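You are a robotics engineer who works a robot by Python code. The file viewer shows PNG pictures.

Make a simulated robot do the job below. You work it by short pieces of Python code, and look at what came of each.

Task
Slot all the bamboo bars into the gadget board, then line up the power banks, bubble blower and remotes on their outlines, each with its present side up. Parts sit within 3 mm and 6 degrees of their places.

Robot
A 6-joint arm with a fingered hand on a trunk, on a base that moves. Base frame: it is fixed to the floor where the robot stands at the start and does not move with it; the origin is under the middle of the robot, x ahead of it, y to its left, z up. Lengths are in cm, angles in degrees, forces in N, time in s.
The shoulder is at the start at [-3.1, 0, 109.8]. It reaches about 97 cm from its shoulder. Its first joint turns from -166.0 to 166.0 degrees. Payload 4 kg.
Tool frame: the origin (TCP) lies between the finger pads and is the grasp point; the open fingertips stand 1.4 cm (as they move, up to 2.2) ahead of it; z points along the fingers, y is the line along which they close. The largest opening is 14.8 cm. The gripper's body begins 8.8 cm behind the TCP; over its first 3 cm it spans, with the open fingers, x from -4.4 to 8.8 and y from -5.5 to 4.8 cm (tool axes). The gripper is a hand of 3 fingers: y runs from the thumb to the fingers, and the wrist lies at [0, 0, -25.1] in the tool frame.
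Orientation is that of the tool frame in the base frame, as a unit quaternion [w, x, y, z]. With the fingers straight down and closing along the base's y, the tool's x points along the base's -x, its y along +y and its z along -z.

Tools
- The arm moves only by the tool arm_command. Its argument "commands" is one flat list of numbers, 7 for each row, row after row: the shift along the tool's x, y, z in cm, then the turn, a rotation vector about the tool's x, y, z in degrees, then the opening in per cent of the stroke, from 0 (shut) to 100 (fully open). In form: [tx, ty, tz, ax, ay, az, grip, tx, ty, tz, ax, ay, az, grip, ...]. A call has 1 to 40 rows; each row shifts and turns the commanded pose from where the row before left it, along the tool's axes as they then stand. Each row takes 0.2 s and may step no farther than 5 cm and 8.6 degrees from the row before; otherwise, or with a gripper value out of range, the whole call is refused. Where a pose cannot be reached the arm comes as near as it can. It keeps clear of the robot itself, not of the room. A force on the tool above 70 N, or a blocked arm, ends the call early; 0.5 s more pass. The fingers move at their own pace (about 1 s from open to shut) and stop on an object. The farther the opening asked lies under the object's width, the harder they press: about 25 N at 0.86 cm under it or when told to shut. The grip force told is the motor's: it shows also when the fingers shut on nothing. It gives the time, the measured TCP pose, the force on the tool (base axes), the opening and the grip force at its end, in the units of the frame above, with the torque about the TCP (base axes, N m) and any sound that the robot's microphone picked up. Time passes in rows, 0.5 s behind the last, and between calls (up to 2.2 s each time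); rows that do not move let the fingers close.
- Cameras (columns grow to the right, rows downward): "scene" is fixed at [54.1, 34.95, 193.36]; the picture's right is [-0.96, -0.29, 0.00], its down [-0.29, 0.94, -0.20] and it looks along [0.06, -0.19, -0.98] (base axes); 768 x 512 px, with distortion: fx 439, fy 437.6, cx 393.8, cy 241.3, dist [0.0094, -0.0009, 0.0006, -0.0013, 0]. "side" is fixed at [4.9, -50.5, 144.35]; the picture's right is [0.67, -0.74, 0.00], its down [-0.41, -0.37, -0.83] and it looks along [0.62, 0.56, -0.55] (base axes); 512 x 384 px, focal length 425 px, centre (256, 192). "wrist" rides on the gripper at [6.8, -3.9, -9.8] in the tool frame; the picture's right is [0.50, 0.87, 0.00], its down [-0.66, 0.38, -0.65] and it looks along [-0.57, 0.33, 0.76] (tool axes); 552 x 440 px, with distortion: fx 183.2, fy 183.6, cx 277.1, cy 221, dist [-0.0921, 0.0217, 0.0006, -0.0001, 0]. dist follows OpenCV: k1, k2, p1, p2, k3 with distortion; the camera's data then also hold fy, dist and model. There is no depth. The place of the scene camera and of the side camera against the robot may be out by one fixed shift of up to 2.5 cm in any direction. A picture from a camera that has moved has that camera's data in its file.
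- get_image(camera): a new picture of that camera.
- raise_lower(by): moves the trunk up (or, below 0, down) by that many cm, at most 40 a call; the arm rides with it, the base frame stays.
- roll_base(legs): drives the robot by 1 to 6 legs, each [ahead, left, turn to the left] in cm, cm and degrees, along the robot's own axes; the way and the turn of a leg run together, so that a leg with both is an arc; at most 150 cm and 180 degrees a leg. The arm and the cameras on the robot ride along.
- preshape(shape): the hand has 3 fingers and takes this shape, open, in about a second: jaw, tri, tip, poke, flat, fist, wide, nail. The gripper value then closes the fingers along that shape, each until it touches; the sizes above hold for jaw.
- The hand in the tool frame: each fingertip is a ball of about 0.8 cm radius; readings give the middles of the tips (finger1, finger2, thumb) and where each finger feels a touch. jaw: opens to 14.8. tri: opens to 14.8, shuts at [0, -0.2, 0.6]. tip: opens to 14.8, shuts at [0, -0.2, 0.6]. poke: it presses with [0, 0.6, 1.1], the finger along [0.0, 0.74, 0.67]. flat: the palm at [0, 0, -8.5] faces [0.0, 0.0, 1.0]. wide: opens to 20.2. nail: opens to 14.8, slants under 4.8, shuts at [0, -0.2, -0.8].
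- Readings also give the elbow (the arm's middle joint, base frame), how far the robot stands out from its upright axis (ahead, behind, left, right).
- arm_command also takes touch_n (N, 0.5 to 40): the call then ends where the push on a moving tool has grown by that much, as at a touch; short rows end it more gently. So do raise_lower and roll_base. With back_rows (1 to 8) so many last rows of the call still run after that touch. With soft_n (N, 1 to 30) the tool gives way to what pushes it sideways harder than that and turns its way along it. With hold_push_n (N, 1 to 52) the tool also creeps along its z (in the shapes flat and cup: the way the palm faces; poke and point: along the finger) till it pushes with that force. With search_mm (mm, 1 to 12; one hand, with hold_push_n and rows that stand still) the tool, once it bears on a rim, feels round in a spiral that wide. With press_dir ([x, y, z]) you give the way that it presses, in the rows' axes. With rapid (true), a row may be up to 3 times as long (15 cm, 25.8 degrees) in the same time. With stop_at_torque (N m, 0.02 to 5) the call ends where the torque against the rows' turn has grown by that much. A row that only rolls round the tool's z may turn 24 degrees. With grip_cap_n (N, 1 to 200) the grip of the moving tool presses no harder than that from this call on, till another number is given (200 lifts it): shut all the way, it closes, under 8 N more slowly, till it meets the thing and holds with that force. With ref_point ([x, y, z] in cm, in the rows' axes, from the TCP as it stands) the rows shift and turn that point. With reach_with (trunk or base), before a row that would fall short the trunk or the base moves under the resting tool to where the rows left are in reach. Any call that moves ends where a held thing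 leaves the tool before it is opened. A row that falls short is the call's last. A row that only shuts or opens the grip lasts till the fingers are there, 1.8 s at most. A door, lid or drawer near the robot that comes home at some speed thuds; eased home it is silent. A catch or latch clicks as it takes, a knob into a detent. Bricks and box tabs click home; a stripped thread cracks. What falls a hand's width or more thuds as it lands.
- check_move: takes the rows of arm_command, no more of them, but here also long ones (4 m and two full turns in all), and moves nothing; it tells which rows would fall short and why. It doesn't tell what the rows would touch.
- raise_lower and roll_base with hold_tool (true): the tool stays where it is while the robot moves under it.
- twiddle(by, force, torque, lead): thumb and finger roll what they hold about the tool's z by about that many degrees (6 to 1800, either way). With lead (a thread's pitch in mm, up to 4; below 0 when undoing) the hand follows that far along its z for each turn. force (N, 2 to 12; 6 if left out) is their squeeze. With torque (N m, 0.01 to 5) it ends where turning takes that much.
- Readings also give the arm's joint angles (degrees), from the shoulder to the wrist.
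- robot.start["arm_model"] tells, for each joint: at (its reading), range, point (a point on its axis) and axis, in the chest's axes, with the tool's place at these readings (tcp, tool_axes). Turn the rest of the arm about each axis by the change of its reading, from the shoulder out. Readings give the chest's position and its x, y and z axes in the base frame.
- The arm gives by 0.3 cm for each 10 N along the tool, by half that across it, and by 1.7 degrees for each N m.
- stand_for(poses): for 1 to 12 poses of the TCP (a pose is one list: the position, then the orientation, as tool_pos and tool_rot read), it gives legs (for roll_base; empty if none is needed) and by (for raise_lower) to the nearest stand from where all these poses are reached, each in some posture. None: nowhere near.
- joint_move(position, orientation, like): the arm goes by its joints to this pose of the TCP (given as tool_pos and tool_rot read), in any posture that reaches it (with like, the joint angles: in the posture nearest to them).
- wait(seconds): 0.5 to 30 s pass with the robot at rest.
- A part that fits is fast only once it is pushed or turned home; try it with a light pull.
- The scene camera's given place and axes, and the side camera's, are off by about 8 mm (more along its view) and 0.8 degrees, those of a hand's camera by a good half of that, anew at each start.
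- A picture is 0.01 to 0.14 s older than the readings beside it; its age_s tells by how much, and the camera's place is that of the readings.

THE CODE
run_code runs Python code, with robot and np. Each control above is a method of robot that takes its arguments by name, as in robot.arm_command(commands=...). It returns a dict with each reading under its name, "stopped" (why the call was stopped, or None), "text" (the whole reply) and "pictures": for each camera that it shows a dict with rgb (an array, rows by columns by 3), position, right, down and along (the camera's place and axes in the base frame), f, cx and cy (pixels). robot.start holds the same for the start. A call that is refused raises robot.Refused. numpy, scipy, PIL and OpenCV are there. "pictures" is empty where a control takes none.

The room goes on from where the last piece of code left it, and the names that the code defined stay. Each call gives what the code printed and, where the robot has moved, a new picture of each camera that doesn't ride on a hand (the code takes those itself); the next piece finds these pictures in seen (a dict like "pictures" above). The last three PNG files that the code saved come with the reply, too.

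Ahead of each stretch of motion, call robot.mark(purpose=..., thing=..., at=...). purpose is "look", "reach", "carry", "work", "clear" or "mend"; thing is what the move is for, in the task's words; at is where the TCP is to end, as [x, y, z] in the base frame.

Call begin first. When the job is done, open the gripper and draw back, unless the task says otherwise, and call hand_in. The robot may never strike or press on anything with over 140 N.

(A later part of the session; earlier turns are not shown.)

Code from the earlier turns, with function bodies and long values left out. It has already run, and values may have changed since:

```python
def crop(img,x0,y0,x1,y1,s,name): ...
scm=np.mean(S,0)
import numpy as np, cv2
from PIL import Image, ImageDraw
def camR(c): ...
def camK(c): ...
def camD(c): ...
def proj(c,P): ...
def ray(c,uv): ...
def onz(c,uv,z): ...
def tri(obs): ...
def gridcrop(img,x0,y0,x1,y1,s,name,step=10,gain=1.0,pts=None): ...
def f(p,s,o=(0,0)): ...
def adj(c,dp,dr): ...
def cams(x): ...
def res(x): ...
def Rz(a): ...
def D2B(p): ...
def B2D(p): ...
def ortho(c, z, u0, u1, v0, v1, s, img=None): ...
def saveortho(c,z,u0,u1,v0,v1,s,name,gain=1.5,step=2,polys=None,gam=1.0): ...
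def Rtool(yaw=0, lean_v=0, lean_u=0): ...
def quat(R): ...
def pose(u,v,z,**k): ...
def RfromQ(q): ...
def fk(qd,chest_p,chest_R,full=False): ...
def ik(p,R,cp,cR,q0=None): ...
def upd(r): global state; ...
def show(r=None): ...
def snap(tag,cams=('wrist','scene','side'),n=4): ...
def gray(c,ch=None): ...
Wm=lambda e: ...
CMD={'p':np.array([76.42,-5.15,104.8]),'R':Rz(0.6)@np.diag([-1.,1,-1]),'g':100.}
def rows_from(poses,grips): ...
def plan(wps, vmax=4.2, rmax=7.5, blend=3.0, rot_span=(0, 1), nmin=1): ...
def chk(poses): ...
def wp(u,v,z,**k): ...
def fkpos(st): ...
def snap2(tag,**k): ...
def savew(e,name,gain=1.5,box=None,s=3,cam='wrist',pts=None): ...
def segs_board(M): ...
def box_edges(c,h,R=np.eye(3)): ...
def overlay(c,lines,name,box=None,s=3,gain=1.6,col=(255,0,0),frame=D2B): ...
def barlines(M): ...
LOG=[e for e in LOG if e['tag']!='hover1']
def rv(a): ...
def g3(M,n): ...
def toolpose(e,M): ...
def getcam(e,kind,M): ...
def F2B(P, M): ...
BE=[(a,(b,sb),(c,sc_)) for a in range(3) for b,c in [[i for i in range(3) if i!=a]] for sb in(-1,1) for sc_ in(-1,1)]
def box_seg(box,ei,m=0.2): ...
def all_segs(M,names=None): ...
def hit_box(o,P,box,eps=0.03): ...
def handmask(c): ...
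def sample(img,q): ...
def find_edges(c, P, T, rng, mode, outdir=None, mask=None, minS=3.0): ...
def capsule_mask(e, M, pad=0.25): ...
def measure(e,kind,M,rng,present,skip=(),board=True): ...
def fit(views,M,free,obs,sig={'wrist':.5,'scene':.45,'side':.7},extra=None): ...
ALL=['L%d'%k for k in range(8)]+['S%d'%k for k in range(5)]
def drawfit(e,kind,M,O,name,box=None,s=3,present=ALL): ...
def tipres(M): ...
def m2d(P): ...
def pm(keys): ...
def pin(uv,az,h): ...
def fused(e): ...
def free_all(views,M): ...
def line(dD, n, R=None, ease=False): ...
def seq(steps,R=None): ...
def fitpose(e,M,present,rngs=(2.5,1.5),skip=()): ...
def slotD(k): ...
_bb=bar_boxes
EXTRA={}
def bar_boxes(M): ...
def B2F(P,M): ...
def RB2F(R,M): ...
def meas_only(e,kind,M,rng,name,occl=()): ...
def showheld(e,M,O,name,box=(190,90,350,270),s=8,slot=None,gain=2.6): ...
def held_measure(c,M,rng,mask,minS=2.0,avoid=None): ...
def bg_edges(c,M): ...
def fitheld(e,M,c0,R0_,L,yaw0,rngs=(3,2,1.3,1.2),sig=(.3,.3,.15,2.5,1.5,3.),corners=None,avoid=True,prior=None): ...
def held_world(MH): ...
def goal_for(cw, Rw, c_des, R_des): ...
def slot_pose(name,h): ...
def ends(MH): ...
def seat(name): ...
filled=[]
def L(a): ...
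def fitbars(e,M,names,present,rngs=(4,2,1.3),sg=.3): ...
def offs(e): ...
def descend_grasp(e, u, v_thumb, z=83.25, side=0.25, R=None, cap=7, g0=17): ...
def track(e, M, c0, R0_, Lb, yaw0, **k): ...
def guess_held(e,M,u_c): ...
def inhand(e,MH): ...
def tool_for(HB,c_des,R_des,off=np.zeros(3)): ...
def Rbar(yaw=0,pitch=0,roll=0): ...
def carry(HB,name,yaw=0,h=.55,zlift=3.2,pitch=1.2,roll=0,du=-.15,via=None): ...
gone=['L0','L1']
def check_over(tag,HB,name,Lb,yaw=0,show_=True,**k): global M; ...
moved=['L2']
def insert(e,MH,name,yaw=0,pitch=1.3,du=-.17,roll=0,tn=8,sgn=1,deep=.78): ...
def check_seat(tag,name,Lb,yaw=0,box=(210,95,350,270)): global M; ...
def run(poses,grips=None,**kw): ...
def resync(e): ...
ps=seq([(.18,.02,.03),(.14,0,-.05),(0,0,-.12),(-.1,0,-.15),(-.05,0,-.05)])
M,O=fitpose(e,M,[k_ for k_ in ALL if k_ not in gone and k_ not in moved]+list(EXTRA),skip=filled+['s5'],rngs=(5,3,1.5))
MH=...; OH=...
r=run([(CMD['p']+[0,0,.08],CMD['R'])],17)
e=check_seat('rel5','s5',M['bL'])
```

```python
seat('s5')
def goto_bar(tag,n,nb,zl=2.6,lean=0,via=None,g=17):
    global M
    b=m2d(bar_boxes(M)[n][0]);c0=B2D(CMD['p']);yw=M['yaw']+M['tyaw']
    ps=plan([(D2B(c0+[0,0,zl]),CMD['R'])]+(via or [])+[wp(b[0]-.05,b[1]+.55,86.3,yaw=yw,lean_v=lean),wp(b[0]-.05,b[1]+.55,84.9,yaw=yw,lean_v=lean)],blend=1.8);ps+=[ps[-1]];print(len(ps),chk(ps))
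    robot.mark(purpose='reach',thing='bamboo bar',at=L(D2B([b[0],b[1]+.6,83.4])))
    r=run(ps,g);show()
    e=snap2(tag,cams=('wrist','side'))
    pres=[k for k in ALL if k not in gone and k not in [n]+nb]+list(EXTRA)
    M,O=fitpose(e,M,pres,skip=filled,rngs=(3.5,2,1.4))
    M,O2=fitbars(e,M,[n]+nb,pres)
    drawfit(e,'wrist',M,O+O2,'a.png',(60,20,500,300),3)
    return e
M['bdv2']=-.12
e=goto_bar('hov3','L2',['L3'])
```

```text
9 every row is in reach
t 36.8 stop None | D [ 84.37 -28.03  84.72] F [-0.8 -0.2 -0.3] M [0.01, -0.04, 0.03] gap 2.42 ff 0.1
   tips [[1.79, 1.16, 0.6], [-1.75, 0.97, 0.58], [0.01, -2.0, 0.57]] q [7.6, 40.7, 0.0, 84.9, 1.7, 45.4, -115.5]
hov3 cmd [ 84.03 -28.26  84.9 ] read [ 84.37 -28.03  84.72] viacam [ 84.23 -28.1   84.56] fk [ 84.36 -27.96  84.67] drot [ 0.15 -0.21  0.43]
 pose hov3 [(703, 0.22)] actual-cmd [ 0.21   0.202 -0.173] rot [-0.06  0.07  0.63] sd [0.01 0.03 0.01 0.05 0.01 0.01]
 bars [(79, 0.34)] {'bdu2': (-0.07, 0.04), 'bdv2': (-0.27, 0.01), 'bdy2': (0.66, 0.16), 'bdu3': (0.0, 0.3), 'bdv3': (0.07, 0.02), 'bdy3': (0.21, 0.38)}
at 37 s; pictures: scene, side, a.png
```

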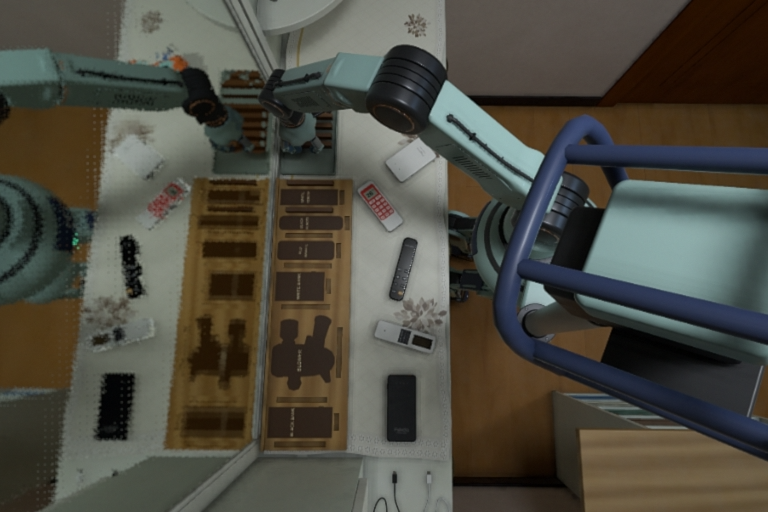

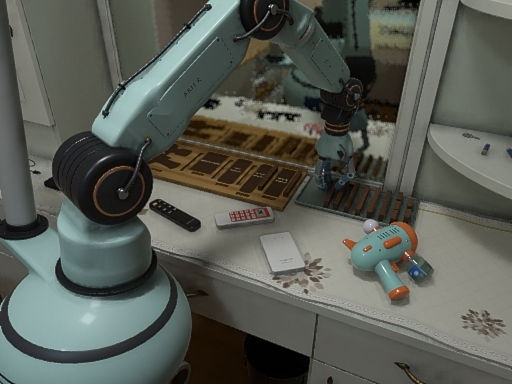

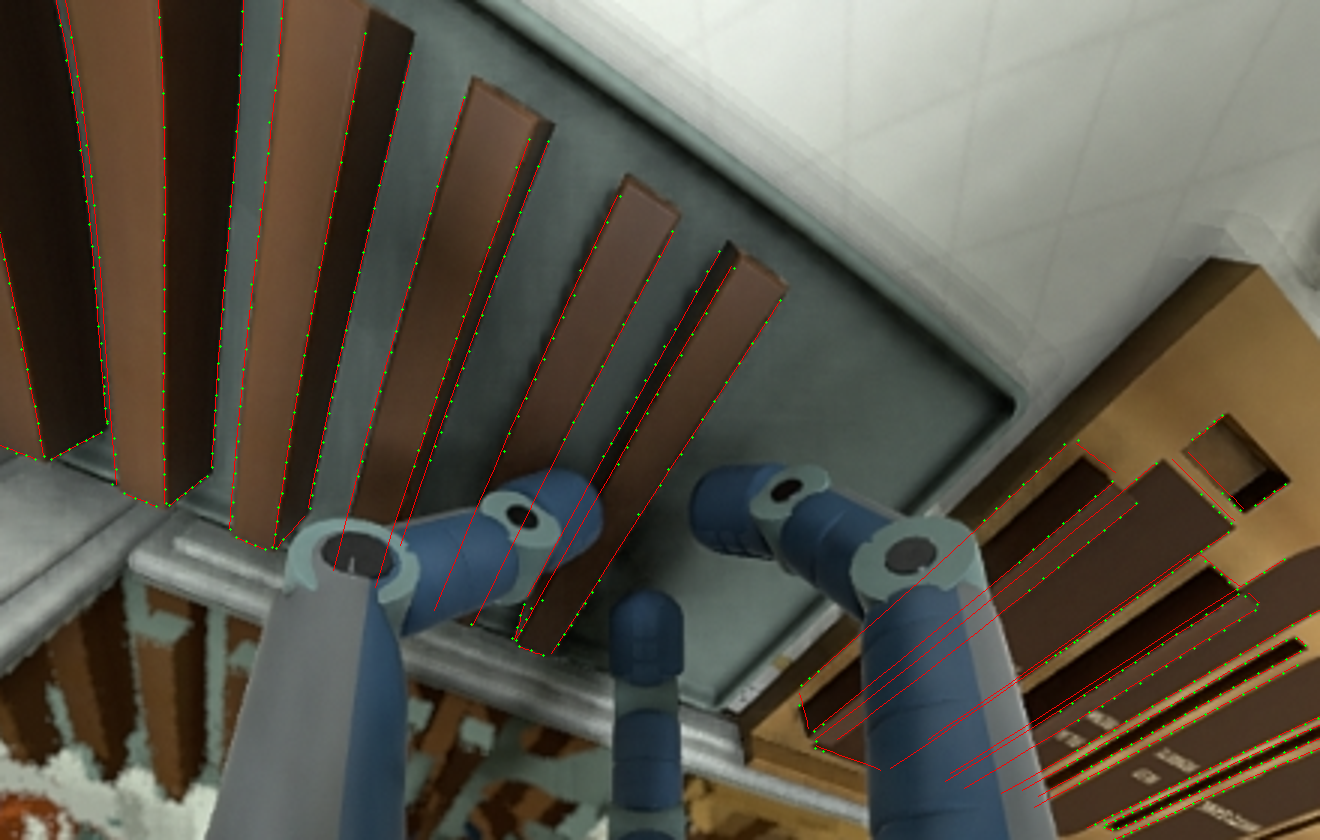

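```python
def offs(e): return toolpose(e,M)[0]-CMD['p']
def grasp_bar(e,n,nb,tag,z=83.38,side=.25,lean=0,Lb=None,du=-.05,vth=None):
    global M
    resync(e);B=bar_boxes(M);b1=m2d(B[n][0]);Lb=Lb or M['bL']
    if vth is None: vth=(b1[1]+m2d(B[nb][0])[1])/2+.04
    vth=max(vth,b1[1]-M['bw']/2-.85)
    yw=M['yaw']+np.degrees(np.arctan2(B[n][2][1,0],B[n][2][0,0]))*.5
    r=descend_grasp(e,b1[0]+du,vth,z=z,side=side,R=Rtool(yaw=yw,lean_v=lean));show()
    if r['stopped']: return None
    r=run([(CMD['p'],CMD['R'])]*3,0);show();print(r.get('touch'))
    e=snap2(tag,cams=('wrist',))
    M,O=fitpose(e,M,[k for k in ALL if k not in gone and k not in(n,nb)]+list(EXTRA),skip=filled,rngs=(3,1.5))
    resync(e);c0,R0_=guess_held(e,M,B[n][0][0])
    MH,OH=track(e,M,c0,R0_,Lb,0,sig=(.3,.2,.15,2,2,3),avoid=False,rngs=(2,1.3,1.2),dys=(0,-1.5,1.5))
    showheld(e,MH,OH,'b.png',s=5,box=(210,95,350,270))
    HB=inhand(e,MH);print('in hand',np.round(HB[0],2));gone.append(n);return HB
HB=grasp_bar(e,'L2','L3','g3')
moved=['L3']
if HB is not None:
    r=carry(HB,'s4');show()
    e,MH,OH=check_over('over4',HB,'s4',M['bL'])
```

```text
t 38.2 stop None | D [ 84.14 -28.06  83.3 ] F [-0.1 -0.6  0.5] M [0.01, 0.03, 0.01] gap 2.42 ff 0.1
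   tips [[1.79, 1.16, 0.6], [-1.75, 0.97, 0.58], [0.01, -2.0, 0.57]] q [7.7, 41.7, 0.0, 85.6, 1.7, 43.6, -115.6]
t 39.5 stop None | D [ 84.02 -28.05  83.2 ] F [-0.2 -0.7 -0.2] M [-0.01, -0.01, -0.01] gap 1.3 ff 7.1
   tips [[0.74, 0.58, 0.4], [-0.73, 0.58, 0.53], [0.1, -1.76, 0.64]] q [7.7, 41.8, 0.0, 85.6, 1.7, 43.5, -115.6]
[[0.63, 0.16, 0.38], [-0.54, 0.09, 0.48], [0.0, -1.26, 0.6]]
g3 cmd [ 83.95 -27.93  83.38] read [ 84.02 -28.05  83.2 ] viacam [ 83.98 -28.01  83.2 ] fk [ 84.08 -28.    83.23] drot [ 0.03 -0.23  0.01]
 pose g3 [(619, 0.19)] actual-cmd [ 0.005 -0.144 -0.158] rot [-0.14 -0.01  0.17] sd [0.01 0.03 0.   0.05 0.   0.02]
score 81 held [(92, 0.25)] c [ 83.776 -28.626  82.06 ] roll,pitch,yaw [3.89 0.91 0.14] sd [0.01 0.02 0.05 0.66 0.43 0.17] [('H.0', 18), ('H.1', 21), ('H.3', 26), ('H.4', 6), ('H.5', 7), ('H.7', 4), ('H.9', 3), ('H.10', 7)]
in hand [ 0.01 -0.55  1.16]
11 every row is in reach
t 42.0 stop None | D [82.78 -3.72 84.36] F [0.5 0.5 0.1] M [0.01, 0.01, -0.02] gap 1.38 ff 7.1
   tips [[0.66, 0.56, 0.31], [-0.58, 0.58, 0.4], [0.1, -1.76, 0.64]] q [-19.2, 34.2, 0.0, 100.4, -10.9, 37.7, -78.7]
over4 cmd [82.47 -3.74 84.45] read [82.78 -3.72 84.36] viacam [82.56 -3.6  84.41] fk [82.81 -3.58 84.44] drot [ 0.38 -0.11 -0.27]
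 pose over4 [(539, 0.17)] actual-cmd [-0.026  0.068  0.001] rot [ 0.3  -0.19 -0.78] sd [0.01 0.03 0.01 0.07 0.01 0.02]
score 79 held [(87, 0.17)] c [82.336 -4.291 83.33 ] roll,pitch,yaw [ 1.43  0.17 -0.15] sd [0.01 0.01 0.05 0.56 0.58 0.18] [('H.0', 24), ('H.1', 33), ('H.3', 10), ('H.4', 6), ('H.7', 5), ('H.9', 3), ('H.10', 6)]
  off slot [-0.221  0.029  0.506] predicted [-0.195  0.027  0.498] [ 0.31  1.01 -0.77]
at 42 s; pictures: scene, side, b.png, a.png
```

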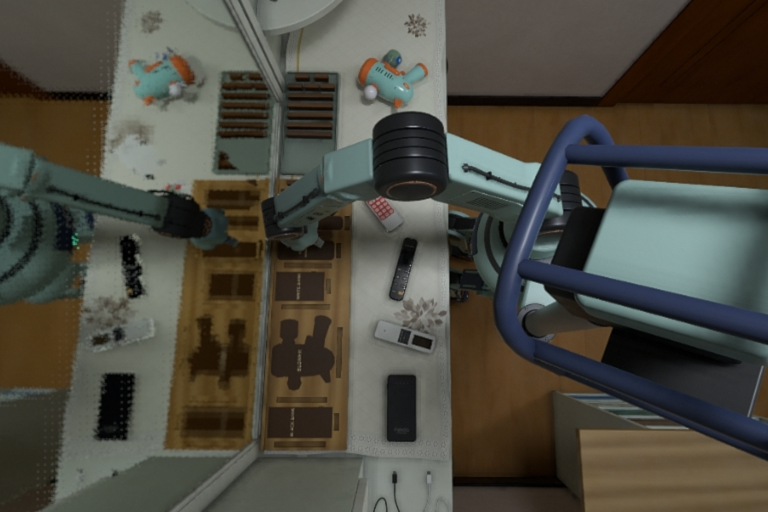

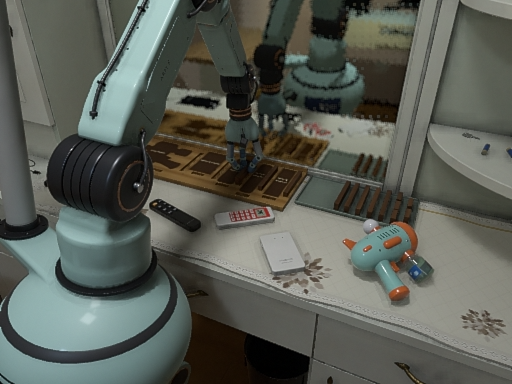

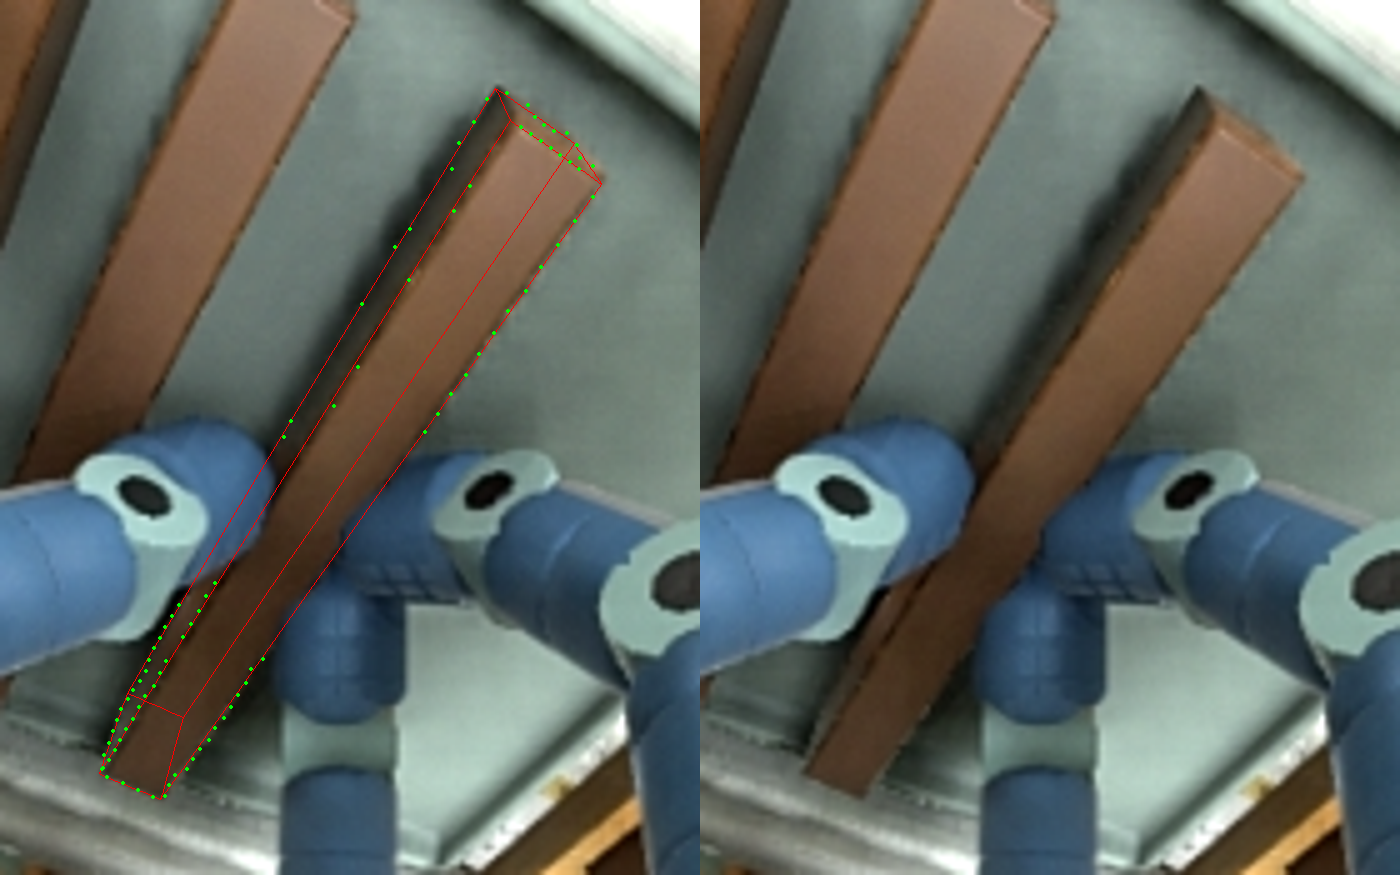

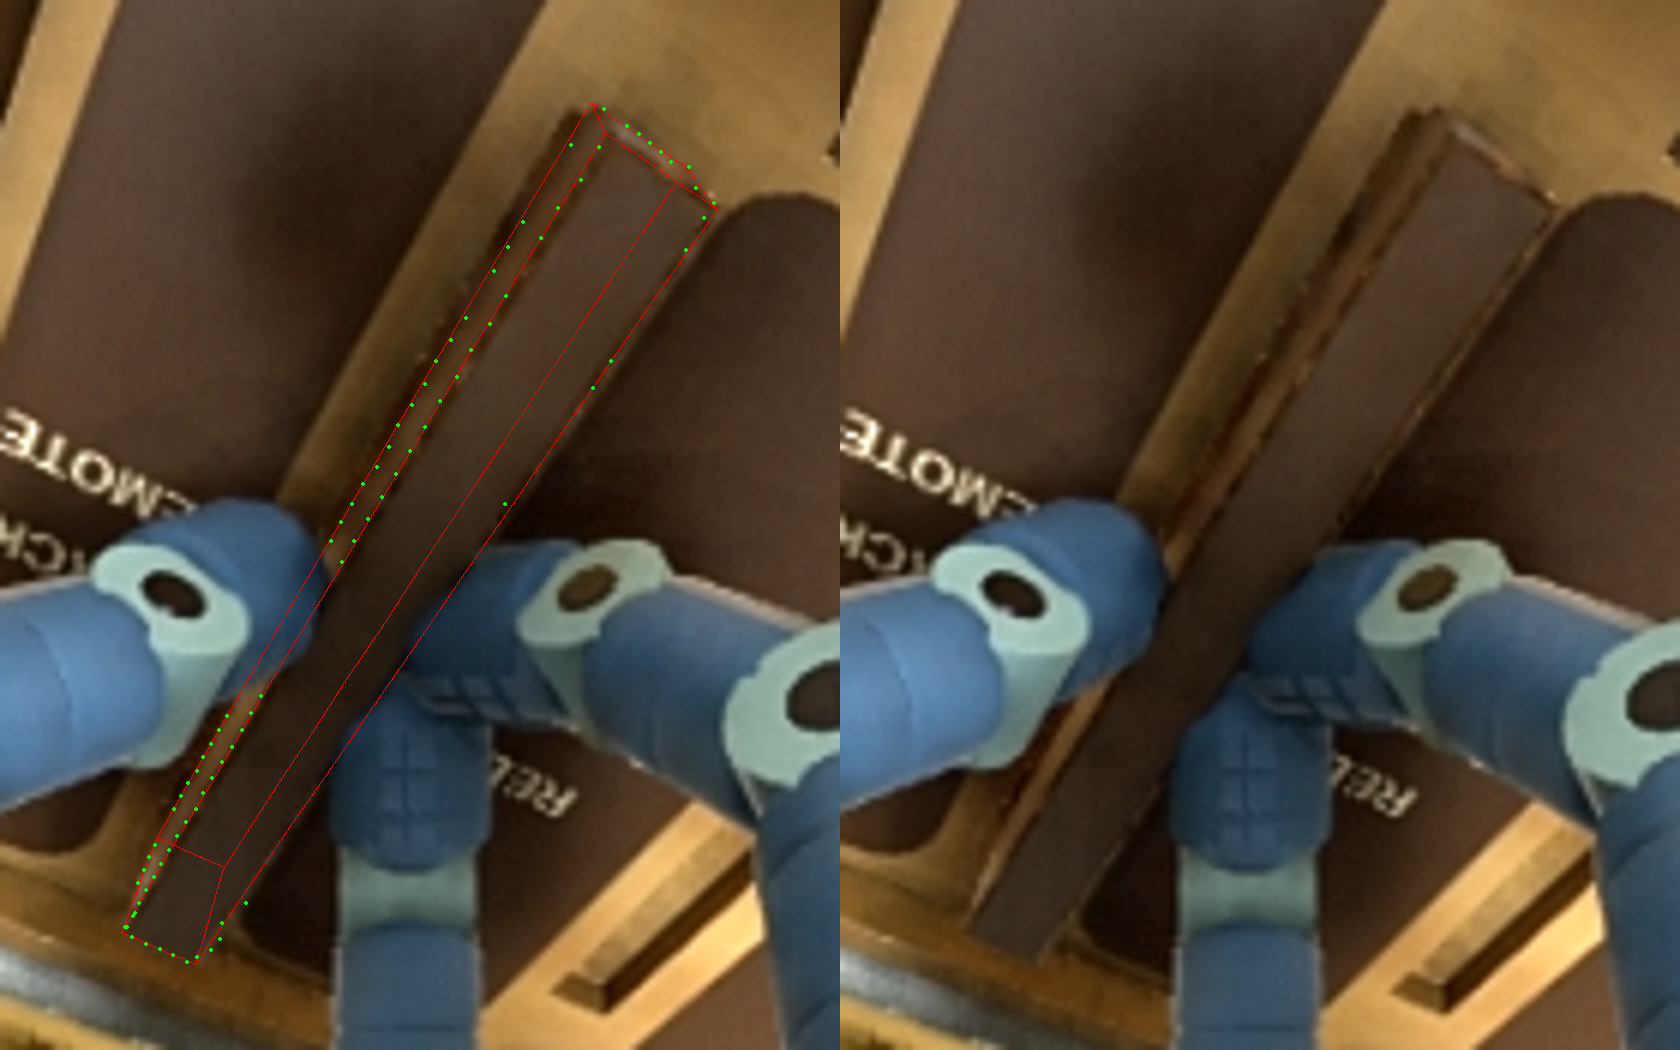

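```python
def scene_now(n=6):
    ps=[robot.get_image(camera='scene')['pictures']['scene'] for i in range(n)];p=dict(ps[-1]);p['rgb']=np.mean([a['rgb'] for a in ps],0).astype(np.float32);return p
def shift_at(a,b,x,y,w=14):
    A=cv2.cvtColor(a[y-w:y+w,x-w:x+w].astype(np.float32),cv2.COLOR_RGB2GRAY);Bq=cv2.cvtColor(b[y-w:y+w,x-w:x+w].astype(np.float32),cv2.COLOR_RGB2GRAY)
    W=np.eye(2,3,dtype=np.float32)
    try: cc,W=cv2.findTransformECC(A,Bq,W,cv2.MOTION_TRANSLATION,(3,100,1e-6),None,1);return np.round(W[:,2],2),round(cc,2)
    except Exception as ex: return None
sn=scene_now()
for n,(x_,y_) in {'boardL':(335,435),'blower':(325,375),'wb':(328,300),'boardR':(345,190),'bank':(400,380),'trayR':(325,80),'flower':(416,25)}.items(): print(n,shift_at(scm,sn['rgb'],x_,y_))
e_=snap2('over4b',cams=('wrist',));print(np.abs(e_['wrist']['rgb']-e['wrist']['rgb']).mean())
```

```text
boardL (array([ 0.3 , -0.55], dtype=float32), 0.9)
blower (array([ 0.  , -0.47], dtype=float32), 1.0)
wb (array([-0.63, -0.52], dtype=float32), 0.93)
boardR (array([-2.9 ,  1.79], dtype=float32), 0.45)
bank (array([ 0.07, -0.03], dtype=float32), 1.0)
trayR (array([0.01, 0.  ], dtype=float32), 1.0)
flower (array([0.  , 0.01], dtype=float32), 1.0)
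over4b cmd [82.47 -3.74 84.45] read [82.78 -3.72 84.36] viacam [82.56 -3.6  84.41] fk [82.81 -3.58 84.44] drot [ 0.38 -0.11 -0.27]
1.3568608
at 42 s; pictures: none, as the robot has not moved
```

```python
M['yawT']=M['yaw'];M['Fx']=0.;M['Fy']=0.
CC=np.array([82.,14,0])
def F2B(P,M): return D2B((np.asarray(P,float)-CC)@Rz(M['yaw']).T+CC+[M['Fx'],M['Fy'],0])
def B2F(P,M): return (B2D(P)-CC-[M['Fx'],M['Fy'],0])@Rz(M['yaw'])+CC
def bar_boxes(M):
    B=_bb(M);Rr=Rz(M['yawT']-M['yaw']);Rt_=Rz(M['yawT']);Ry=Rz(M['yaw']);t=np.array([M['Fx'],M['Fy'],0])
    B={k:(((c-CC)@Rt_.T-t)@Ry+CC,h,Rr@R) for k,(c,h,R) in B.items()}
    B.update(EXTRA)
    if 'Hx' in M: B['H']=(g3(M,'H'),np.array([M['HL'],M['bw'],M['bh']])/2,Rz(M['Hyaw0'])@rv(g3(M,'Hr')))
    return B
import inspect
def measure(e,kind,M,rng,present,skip=(),board=True,mask_extra=None):
    c=getcam(e,kind,M);O=[];mask=(capsule_mask(e,M)|handmask(c)) if kind=='wrist' else None
    if kind=='scene':
        a=c['rgb'];mask=cv2.dilate(((a[...,1]>a[...,0]*1.08+2)).astype(np.uint8),np.ones((3,3),np.uint8))>0 if e['tag']!='start' else None
    if mask_extra is not None: mask=mask_extra if mask is None else mask|mask_extra
    B={k:b for k,b in bar_boxes(M).items() if k in present};oD=B2F(c['position'],M)
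    def add(name,A,Bp,mode,od=None):
        qa=proj(c,F2B(np.array([A,Bp]),M));n=int(np.clip(np.linalg.norm(qa[0]-qa[1])/2.5,2,25));t=np.linspace(0,1,n);P=A+t[:,None]*(Bp-A)
        vis=np.ones(n,bool)
        for k,b in B.items(): vis&=~hit_box(oD,P,b)[0]
        if name[0]=='Z': vis&=P[:,2]>M['zb']+.1
        T=D2B((Bp-A)/np.linalg.norm(Bp-A))
        ok,q,nn,st=find_edges(c,F2B(P,M),T,rng,mode,None if od is None else D2B(od),mask)
        ok&=vis
        if ok.any(): O.append((name,t[ok],q[ok],nn[ok]))
    if board:
      for s in segs_board(M):
        if s[0][:2] in skip: continue
        A,Bp,od=np.array(s[1],float),np.array(s[2],float),np.array(s[3],float)
        mid=(A+Bp)/2;qq=proj(c,F2B(np.array([mid,mid+od*0.5,mid+(Bp-A)*.01]),M));t=qq[2]-qq[0];t/=np.linalg.norm(t)+1e-9;w=qq[1]-qq[0]
        if abs(w[0]*t[1]-w[1]*t[0])<1.2: continue
        add(s[0],A,Bp,'wood',od)
    for k,b in B.items():
        for ei,(a,(f1,s1),(f2,s2)) in enumerate(BE):
            loc=(oD-b[0])@b[2];v1=s1*loc[f1]-b[1][f1];v2=s2*loc[f2]-b[1][f2]
            if v1<=0 and v2<=0: continue
            A,Bp=box_seg(b,ei);dist=np.linalg.norm(oD-(A+Bp)/2)
            if (v1>0 and v1/dist*2*b[1][f2]*c['f']/dist<2.2) or (v2>0 and v2/dist*2*b[1][f1]*c['f']/dist<2.2): continue
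            add('%s.%d'%(k,ei),A,Bp,'rgb')
    return O
def track_board(skip=(),draw=None):
    global M
    es={'tag':'sc','scene':scene_now(4)}
    for rng in (1.6,1.2):
        O=measure(es,'scene',M,rng,[],skip=list(filled)+list(skip));M,st,s_=fit([(es,'scene')],M,{'Fx':(M['Fx'],.3),'Fy':(M['Fy'],.3),'yaw':(M['yaw'],.5)},[O])
    print(' board',st,'Fx %.3f Fy %.3f dyaw %.3f'%(M['Fx'],M['Fy'],M['yaw']-M['yawT']),np.round(list(s_.values()),3))
    if draw: drawfit(es,'scene',M,O,draw,(255,170,365,460),4)
    return es
es=track_board(draw='b.png')
e=e_;M,O=fitpose(e,M,[k_ for k_ in ALL if k_ not in gone and k_ not in moved]+list(EXTRA),skip=filled+['s4'],rngs=(3,1.5))
drawfit(e,'wrist',M,O,'c.png')
pa,Ra=toolpose(e,M)
MH,OH=track(e,M,B2F(pa+Ra@HB[0],M),RB2F(Ra@HB[1],M),M['bL'],0,sig=(.15,.1,.1,1.,1.,2.),rngs=(1.6,1.2,1.0),dys=(0,-1.2,1.2))
print(g3(MH,'H')-B2F(slot_pose('s4',0),M))
```

```text
board [(431, 0.14)] Fx 0.101 Fy -0.063 dyaw 0.331 [0.013 0.013 0.039]
 pose over4b [(531, 0.19)] actual-cmd [0.174 0.006 0.001] rot [ 0.3  -0.22 -0.46] sd [0.01 0.03 0.01 0.07 0.01 0.02]
score 79 held [(83, 0.23)] c [82.339 -4.286 83.362] roll,pitch,yaw [ 1.18  0.56 -0.58] sd [0.01 0.01 0.05 0.58 0.43 0.16] [('H.0', 25), ('H.1', 29), ('H.3', 5), ('H.4', 7), ('H.5', 3), ('H.7', 5), ('H.9', 2), ('H.10', 7)]
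[-0.2170249   0.03461368  0.5379846 ]
at 42 s; pictures: b.png, c.png
```

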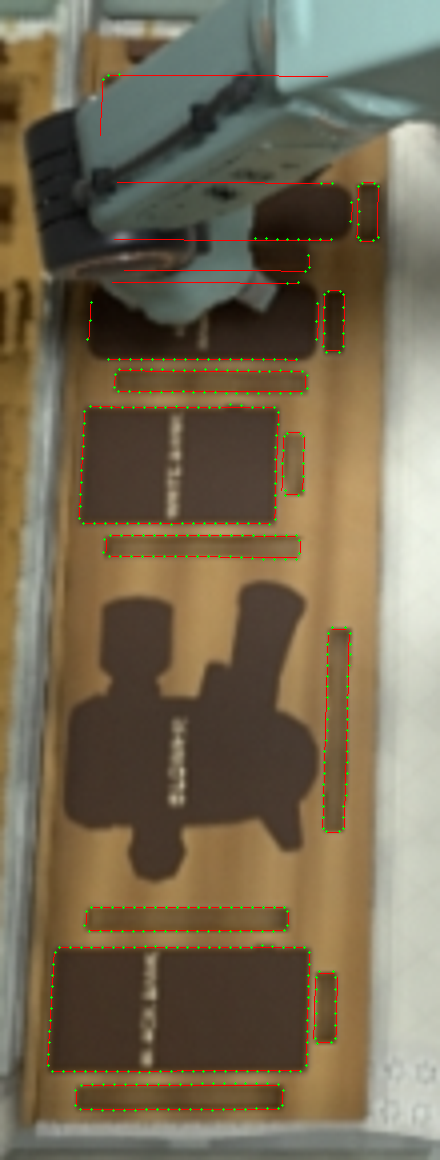

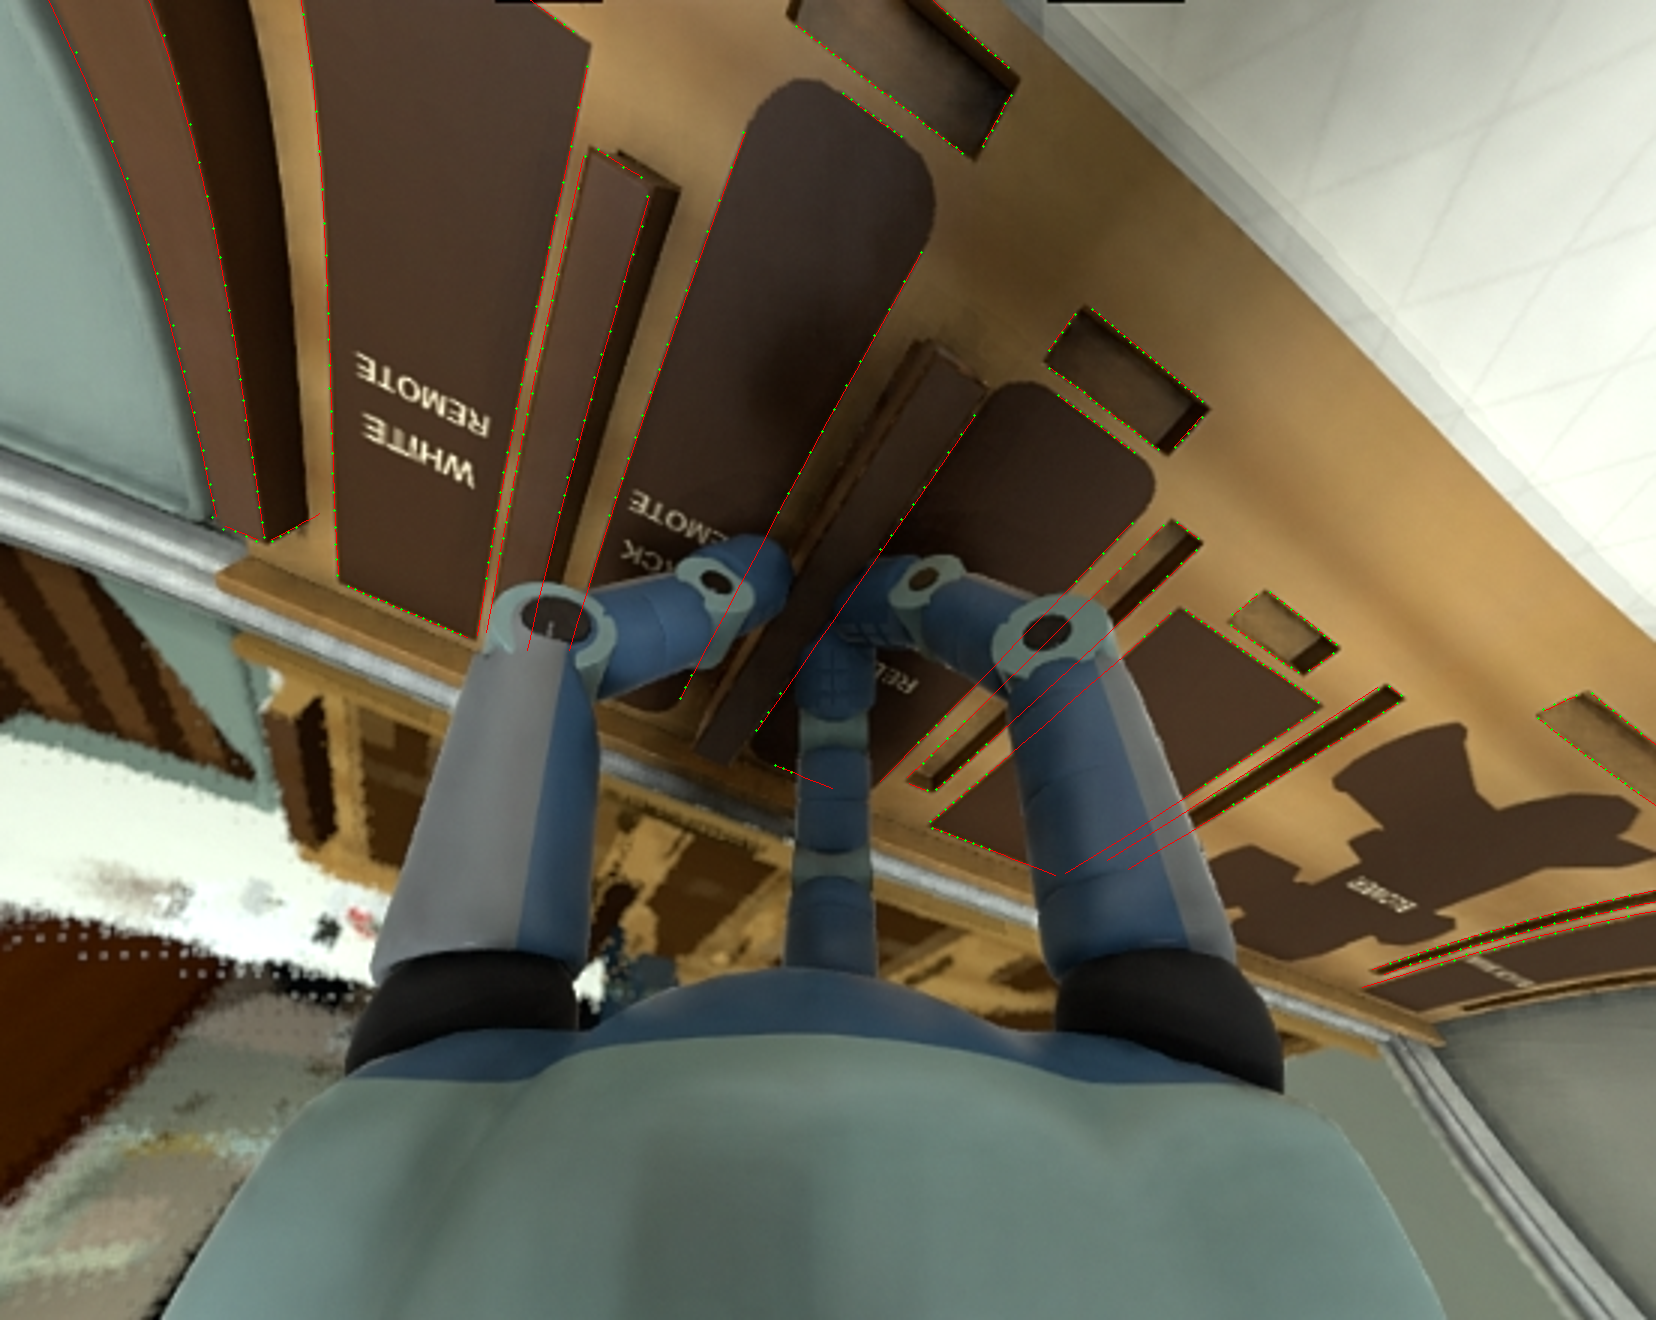

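```python
def insert(e,MH,name,yaw=0,pitch=2.,du=-.15,over=.1,roll=0,tn=4,sgn=1,deep=.38,Lb=11.9,dv=0.):
    resync(e);HBn=inhand(e,MH);ax=Rbar(yaw)[:,0]*sgn;ay=Rbar(yaw)[:,1]
    def P(h,d,pt): return tool_for(HBn,slot_pose(name,h)+ax*d+ay*dv,Rbar(yaw,pt*sgn,roll))
    k=Lb/2*np.radians(pitch);h0=k+.2
    ps=[P(h0+.05,du,pitch),P(h0,du,pitch),P(k,du,pitch),P(0.0,du,pitch),P(-k+.05,du+.04,pitch),P(-k+.05,over*.5,pitch),P(-k+.03,over,pitch),P(-k-.08,over,pitch*.8),P(-deep,over*.5,pitch*.4)]
    robot.mark(purpose='carry',thing='bamboo bar',at=L(ps[-1][0]))
    r=run(ps,0,touch_n=tn);show();print(r.get('touch'));return r,HBn
def check_in(tag,HBn,name,Lb,yaw=0,box=(210,95,350,270)):
    global M
    e=snap2(tag,cams=('wrist','side'))
    M,O=fitpose(e,M,[k_ for k_ in ALL if k_ not in gone and k_ not in moved]+list(EXTRA),skip=filled+[name],rngs=(3,1.5))
    pa,Ra=toolpose(e,M)
    MH,OH=track(e,M,B2F(pa+Ra@HBn[0],M),RB2F(Ra@HBn[1],M),Lb,yaw,sig=(.15,.15,.1,2.,1.5,2.),rngs=(1.8,1.2,1.0),dys=(0,-1.,1.),avoid=False)
    c,h,R=bar_boxes(MH)['H'];sp=B2F(slot_pose(name,0),M)-[0,0,M['bh']/2]
    for s in(-1,1): print('  end',s,np.round((c+R@(h*[s,0,-1])-sp)@Rz(yaw)-[s*Lb/2,0,0],3))
    showheld(e,MH,OH,'a.png',s=6,box=box);return e,MH
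r,HBn=insert(e,MH,'s4')
e,MH=check_in('in4',HBn,'s4',M['bL'])
savew(e,'c.png',2.8,(220,145,280,195),16,'side')
```

```text
t 44.1 stop None | D [83.03 -3.7  83.64] F [0.5 1.4 0.6] M [0.04, 0.0, 0.02] gap 1.38 ff 7.3
   tips [[0.66, 0.56, 0.31], [-0.58, 0.58, 0.4], [0.1, -1.76, 0.64]] q [-19.6, 35.6, 0.0, 99.6, -13.0, 37.6, -77.2]
[[0.5, 0.35, 0.53], [-0.38, 0.12, 0.52], [0.01, -1.12, 0.48]]
in4 cmd [82.91 -3.74 83.52] read [83.03 -3.7  83.64] viacam [83.03 -3.68 83.54] fk [83.04 -3.68 83.57] drot [-0.01 -0.15  0.08]
 pose in4 [(460, 0.21)] actual-cmd [ 0.021 -0.06   0.091] rot [-0.04  0.38  0.14] sd [0.01 0.04 0.01 0.07 0.01 0.03]
score 103 held [(109, 0.19)] c [82.607 -4.365 82.557] roll,pitch,yaw [1.36 1.92 0.19] sd [0.01 0.01 0.04 0.59 0.38 0.15] [('H.0', 28), ('H.1', 30), ('H.3', 22), ('H.4', 7), ('H.5', 8), ('H.7', 5), ('H.9', 2), ('H.10', 7)]
  end -1 [ 0.019 -0.042 -0.066]
  end 1 [ 0.012  0.003 -0.465]
at 44 s; pictures: scene, side, a.png, c.png
```

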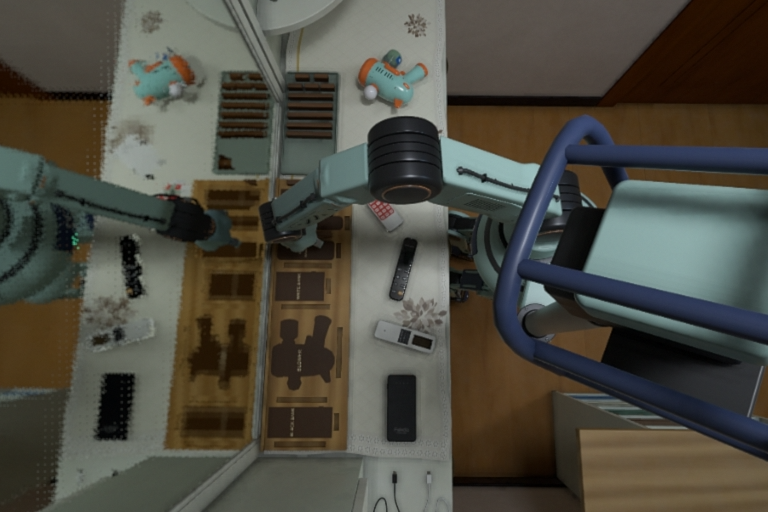

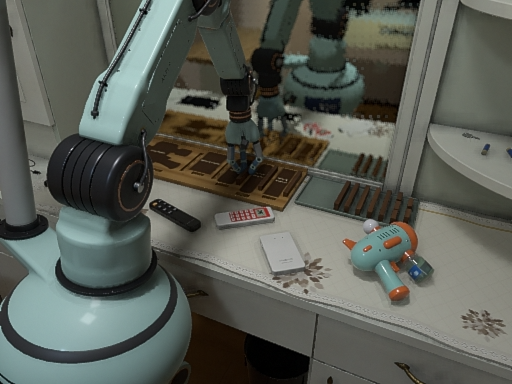

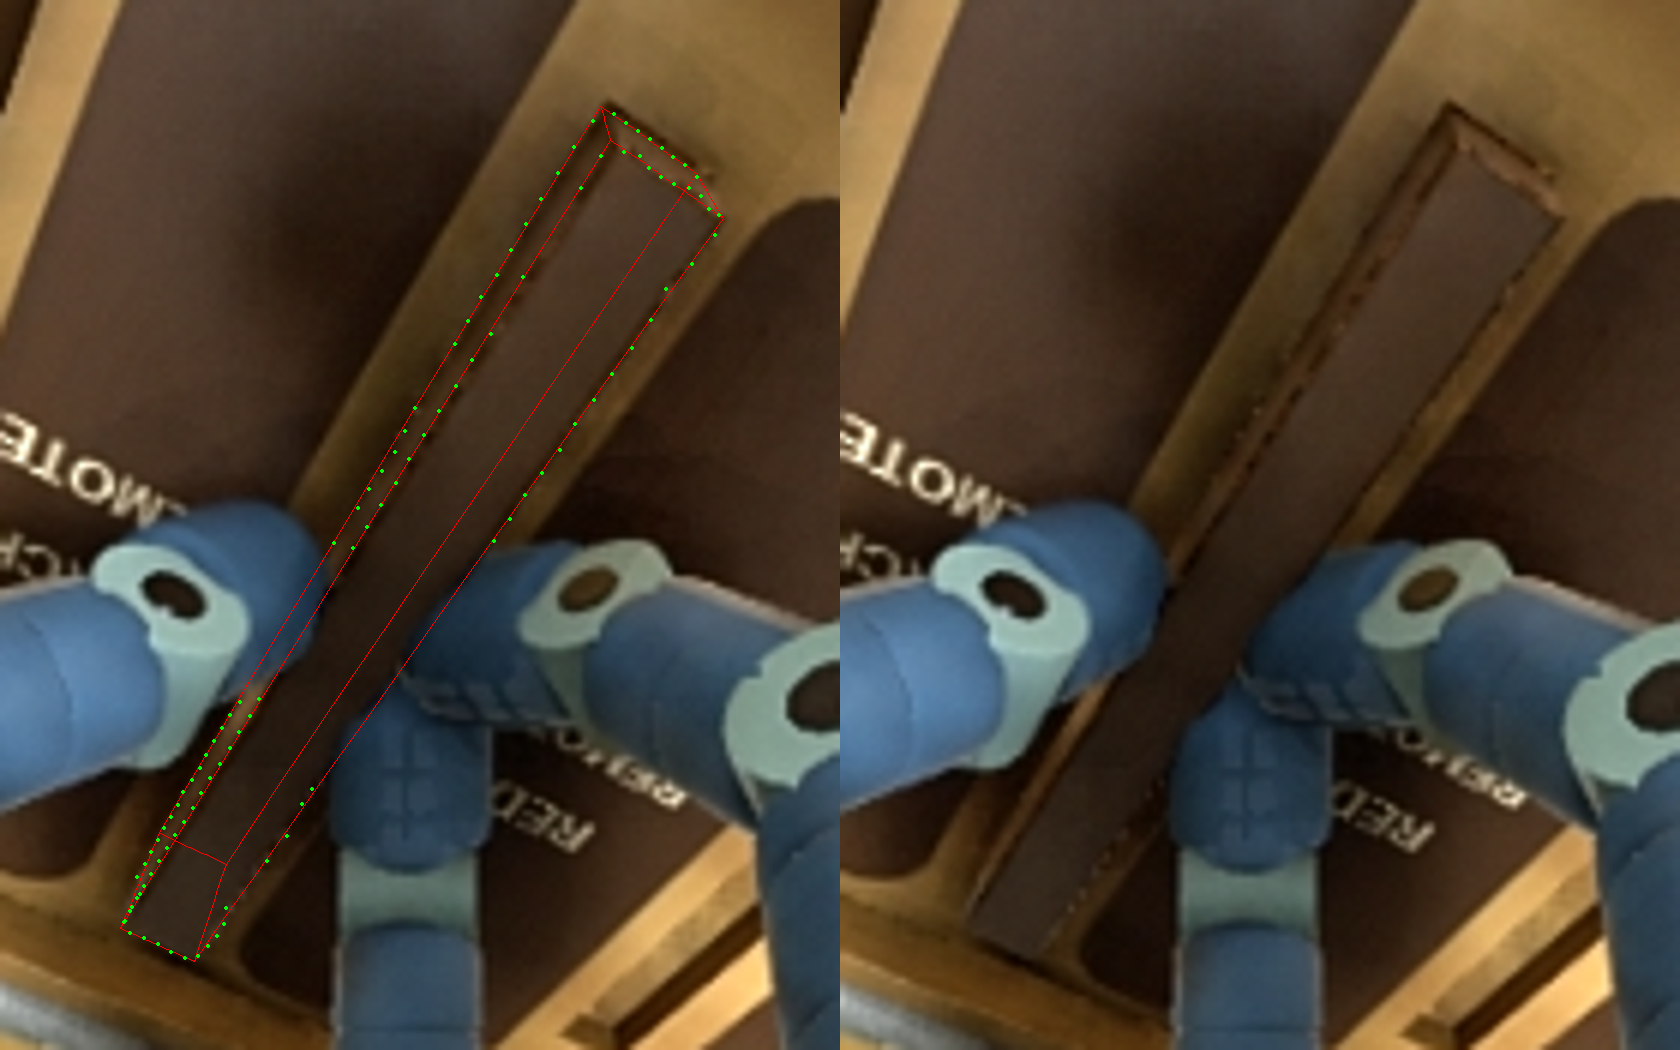

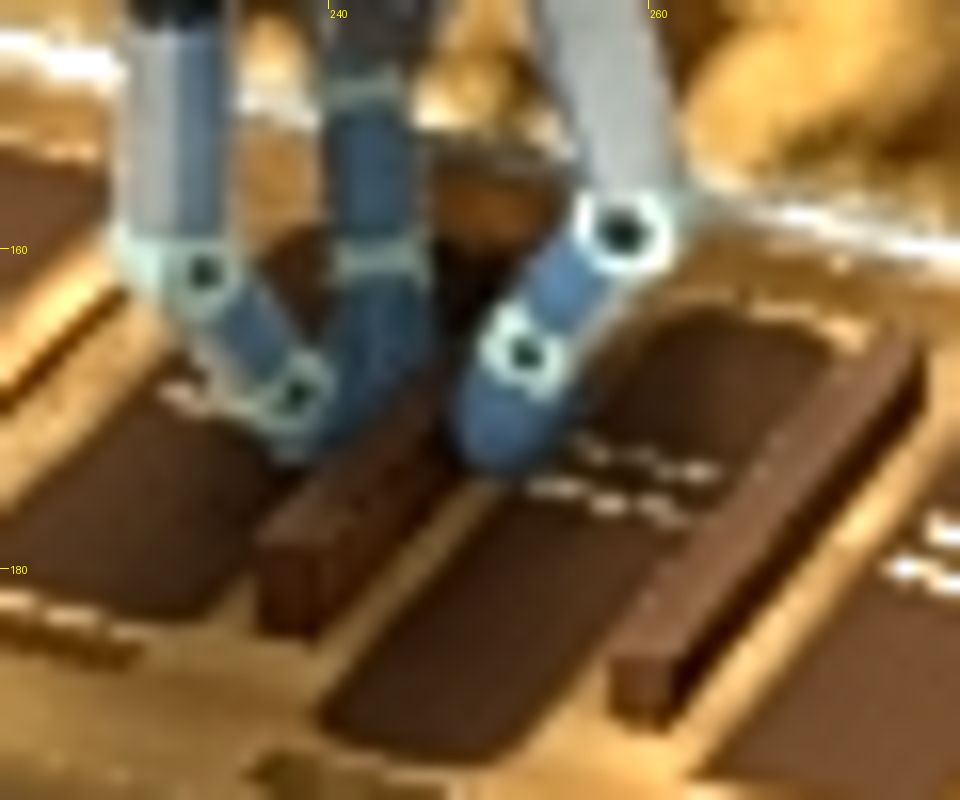

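```python
def release(name,Lb,yaw=0,dz=-.12,box=(210,95,350,270),g=17):
    global M
    robot.mark(purpose='clear',thing='bamboo bar',at=L(CMD['p']+[0,0,2.5]))
    p=CMD['p']+[0,0,dz];r=run([(p,CMD['R']),(p,CMD['R']),(p+[0,0,.2],CMD['R'])],[0,g,g]);show()
    e=snap2('rel'+name+str(len(LOG)),cams=('wrist','side'))
    M,O=fitpose(e,M,[k_ for k_ in ALL if k_ not in gone and k_ not in moved]+list(EXTRA),skip=filled+[name],rngs=(3,1.5))
    ok=seated(e,name,Lb,yaw,box);return e,ok
def seated(e,name,Lb,yaw=0,box=(210,95,350,270)):
    # depth of the bar's two ends from its top face alone
    cs=B2F(slot_pose(name,-.7),M);c=getcam(e,'wrist',M);Ln=box_edges(cs,np.array([Lb,M['bw'],M['bh']])/2,Rz(yaw))
    top=[l for l in Ln if min(l[0][2],l[1][2])>cs[2]]
    im=overlay(c,top,None,box,6,gain=2.6,frame=lambda P:F2B(P,M))
    raw=Image.fromarray(np.clip(c['rgb'][box[1]:box[3],box[0]:box[2]]*2.6,0,255).astype(np.uint8)).resize(im.size,Image.BICUBIC)
    o=Image.new('RGB',(im.size[0]*2,im.size[1]));o.paste(im,(0,0));o.paste(raw,(im.size[0],0));o.save('a.png')
    M2=dict(M);M2['HL']=Lb;M2['Hyaw0']=yaw
    for a in 'xyz': M2['Hr'+a]=0.
    M2['Hx'],M2['Hy'],M2['Hz']=cs
    a_=c['rgb'];mask=(cv2.dilate(((a_[...,2]>a_[...,0]*1.2+2)&(a_[...,2]>15)).astype(np.uint8),np.ones((5,5),np.uint8))>0)|capsule_mask(e,M,-.25)
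    O=[o for o in held_measure(c,M2,1.8,mask) if (BE[int(o[0][2:])][0]!=2 and BE[int(o[0][2:])][2]==(2,1))]
    S=all_segs(M2,set(o[0] for o in O));out={}
    for nme,t,q,n in O: out[nme]=(len(t),round(float(np.median(np.abs(np.sum((proj(c,F2B(S[nme][0]+t[:,None]*(S[nme][1]-S[nme][0]),M2))-q)*n,1)))),2))
    print('  seated top edges',out);return out
e,ok=release('s4',M['bL'])
savew(e,'c.png',2.8,(220,145,280,195),16,'side')
```

```text
t 45.7 stop None | D [83.07 -3.75 83.7 ] F [-0.6 -0.3 -0.2] M [-0.01, 0.0, 0.0] gap 2.34 ff 0.2
   tips [[1.69, 1.07, 0.63], [-1.68, 1.0, 0.5], [0.0, -2.12, 0.58]] q [-19.6, 35.5, 0.0, 99.7, -13.1, 37.6, -77.2]
rels424 cmd [82.91 -3.74 83.6 ] read [83.07 -3.75 83.7 ] viacam [82.99 -3.82 83.59] fk [83.01 -3.72 83.62] drot [-0.01 -0.15  0.08]
 pose rels424 [(454, 0.19)] actual-cmd [ 0.019 -0.103  0.009] rot [-0.07 -0.13  0.19] sd [0.01 0.04 0.01 0.07 0.01 0.03]
  seated top edges {'H.1': (31, 0.14), 'H.3': (31, 0.74), 'H.7': (4, 0.6)}
at 46 s; pictures: scene, side, a.png, c.png
```

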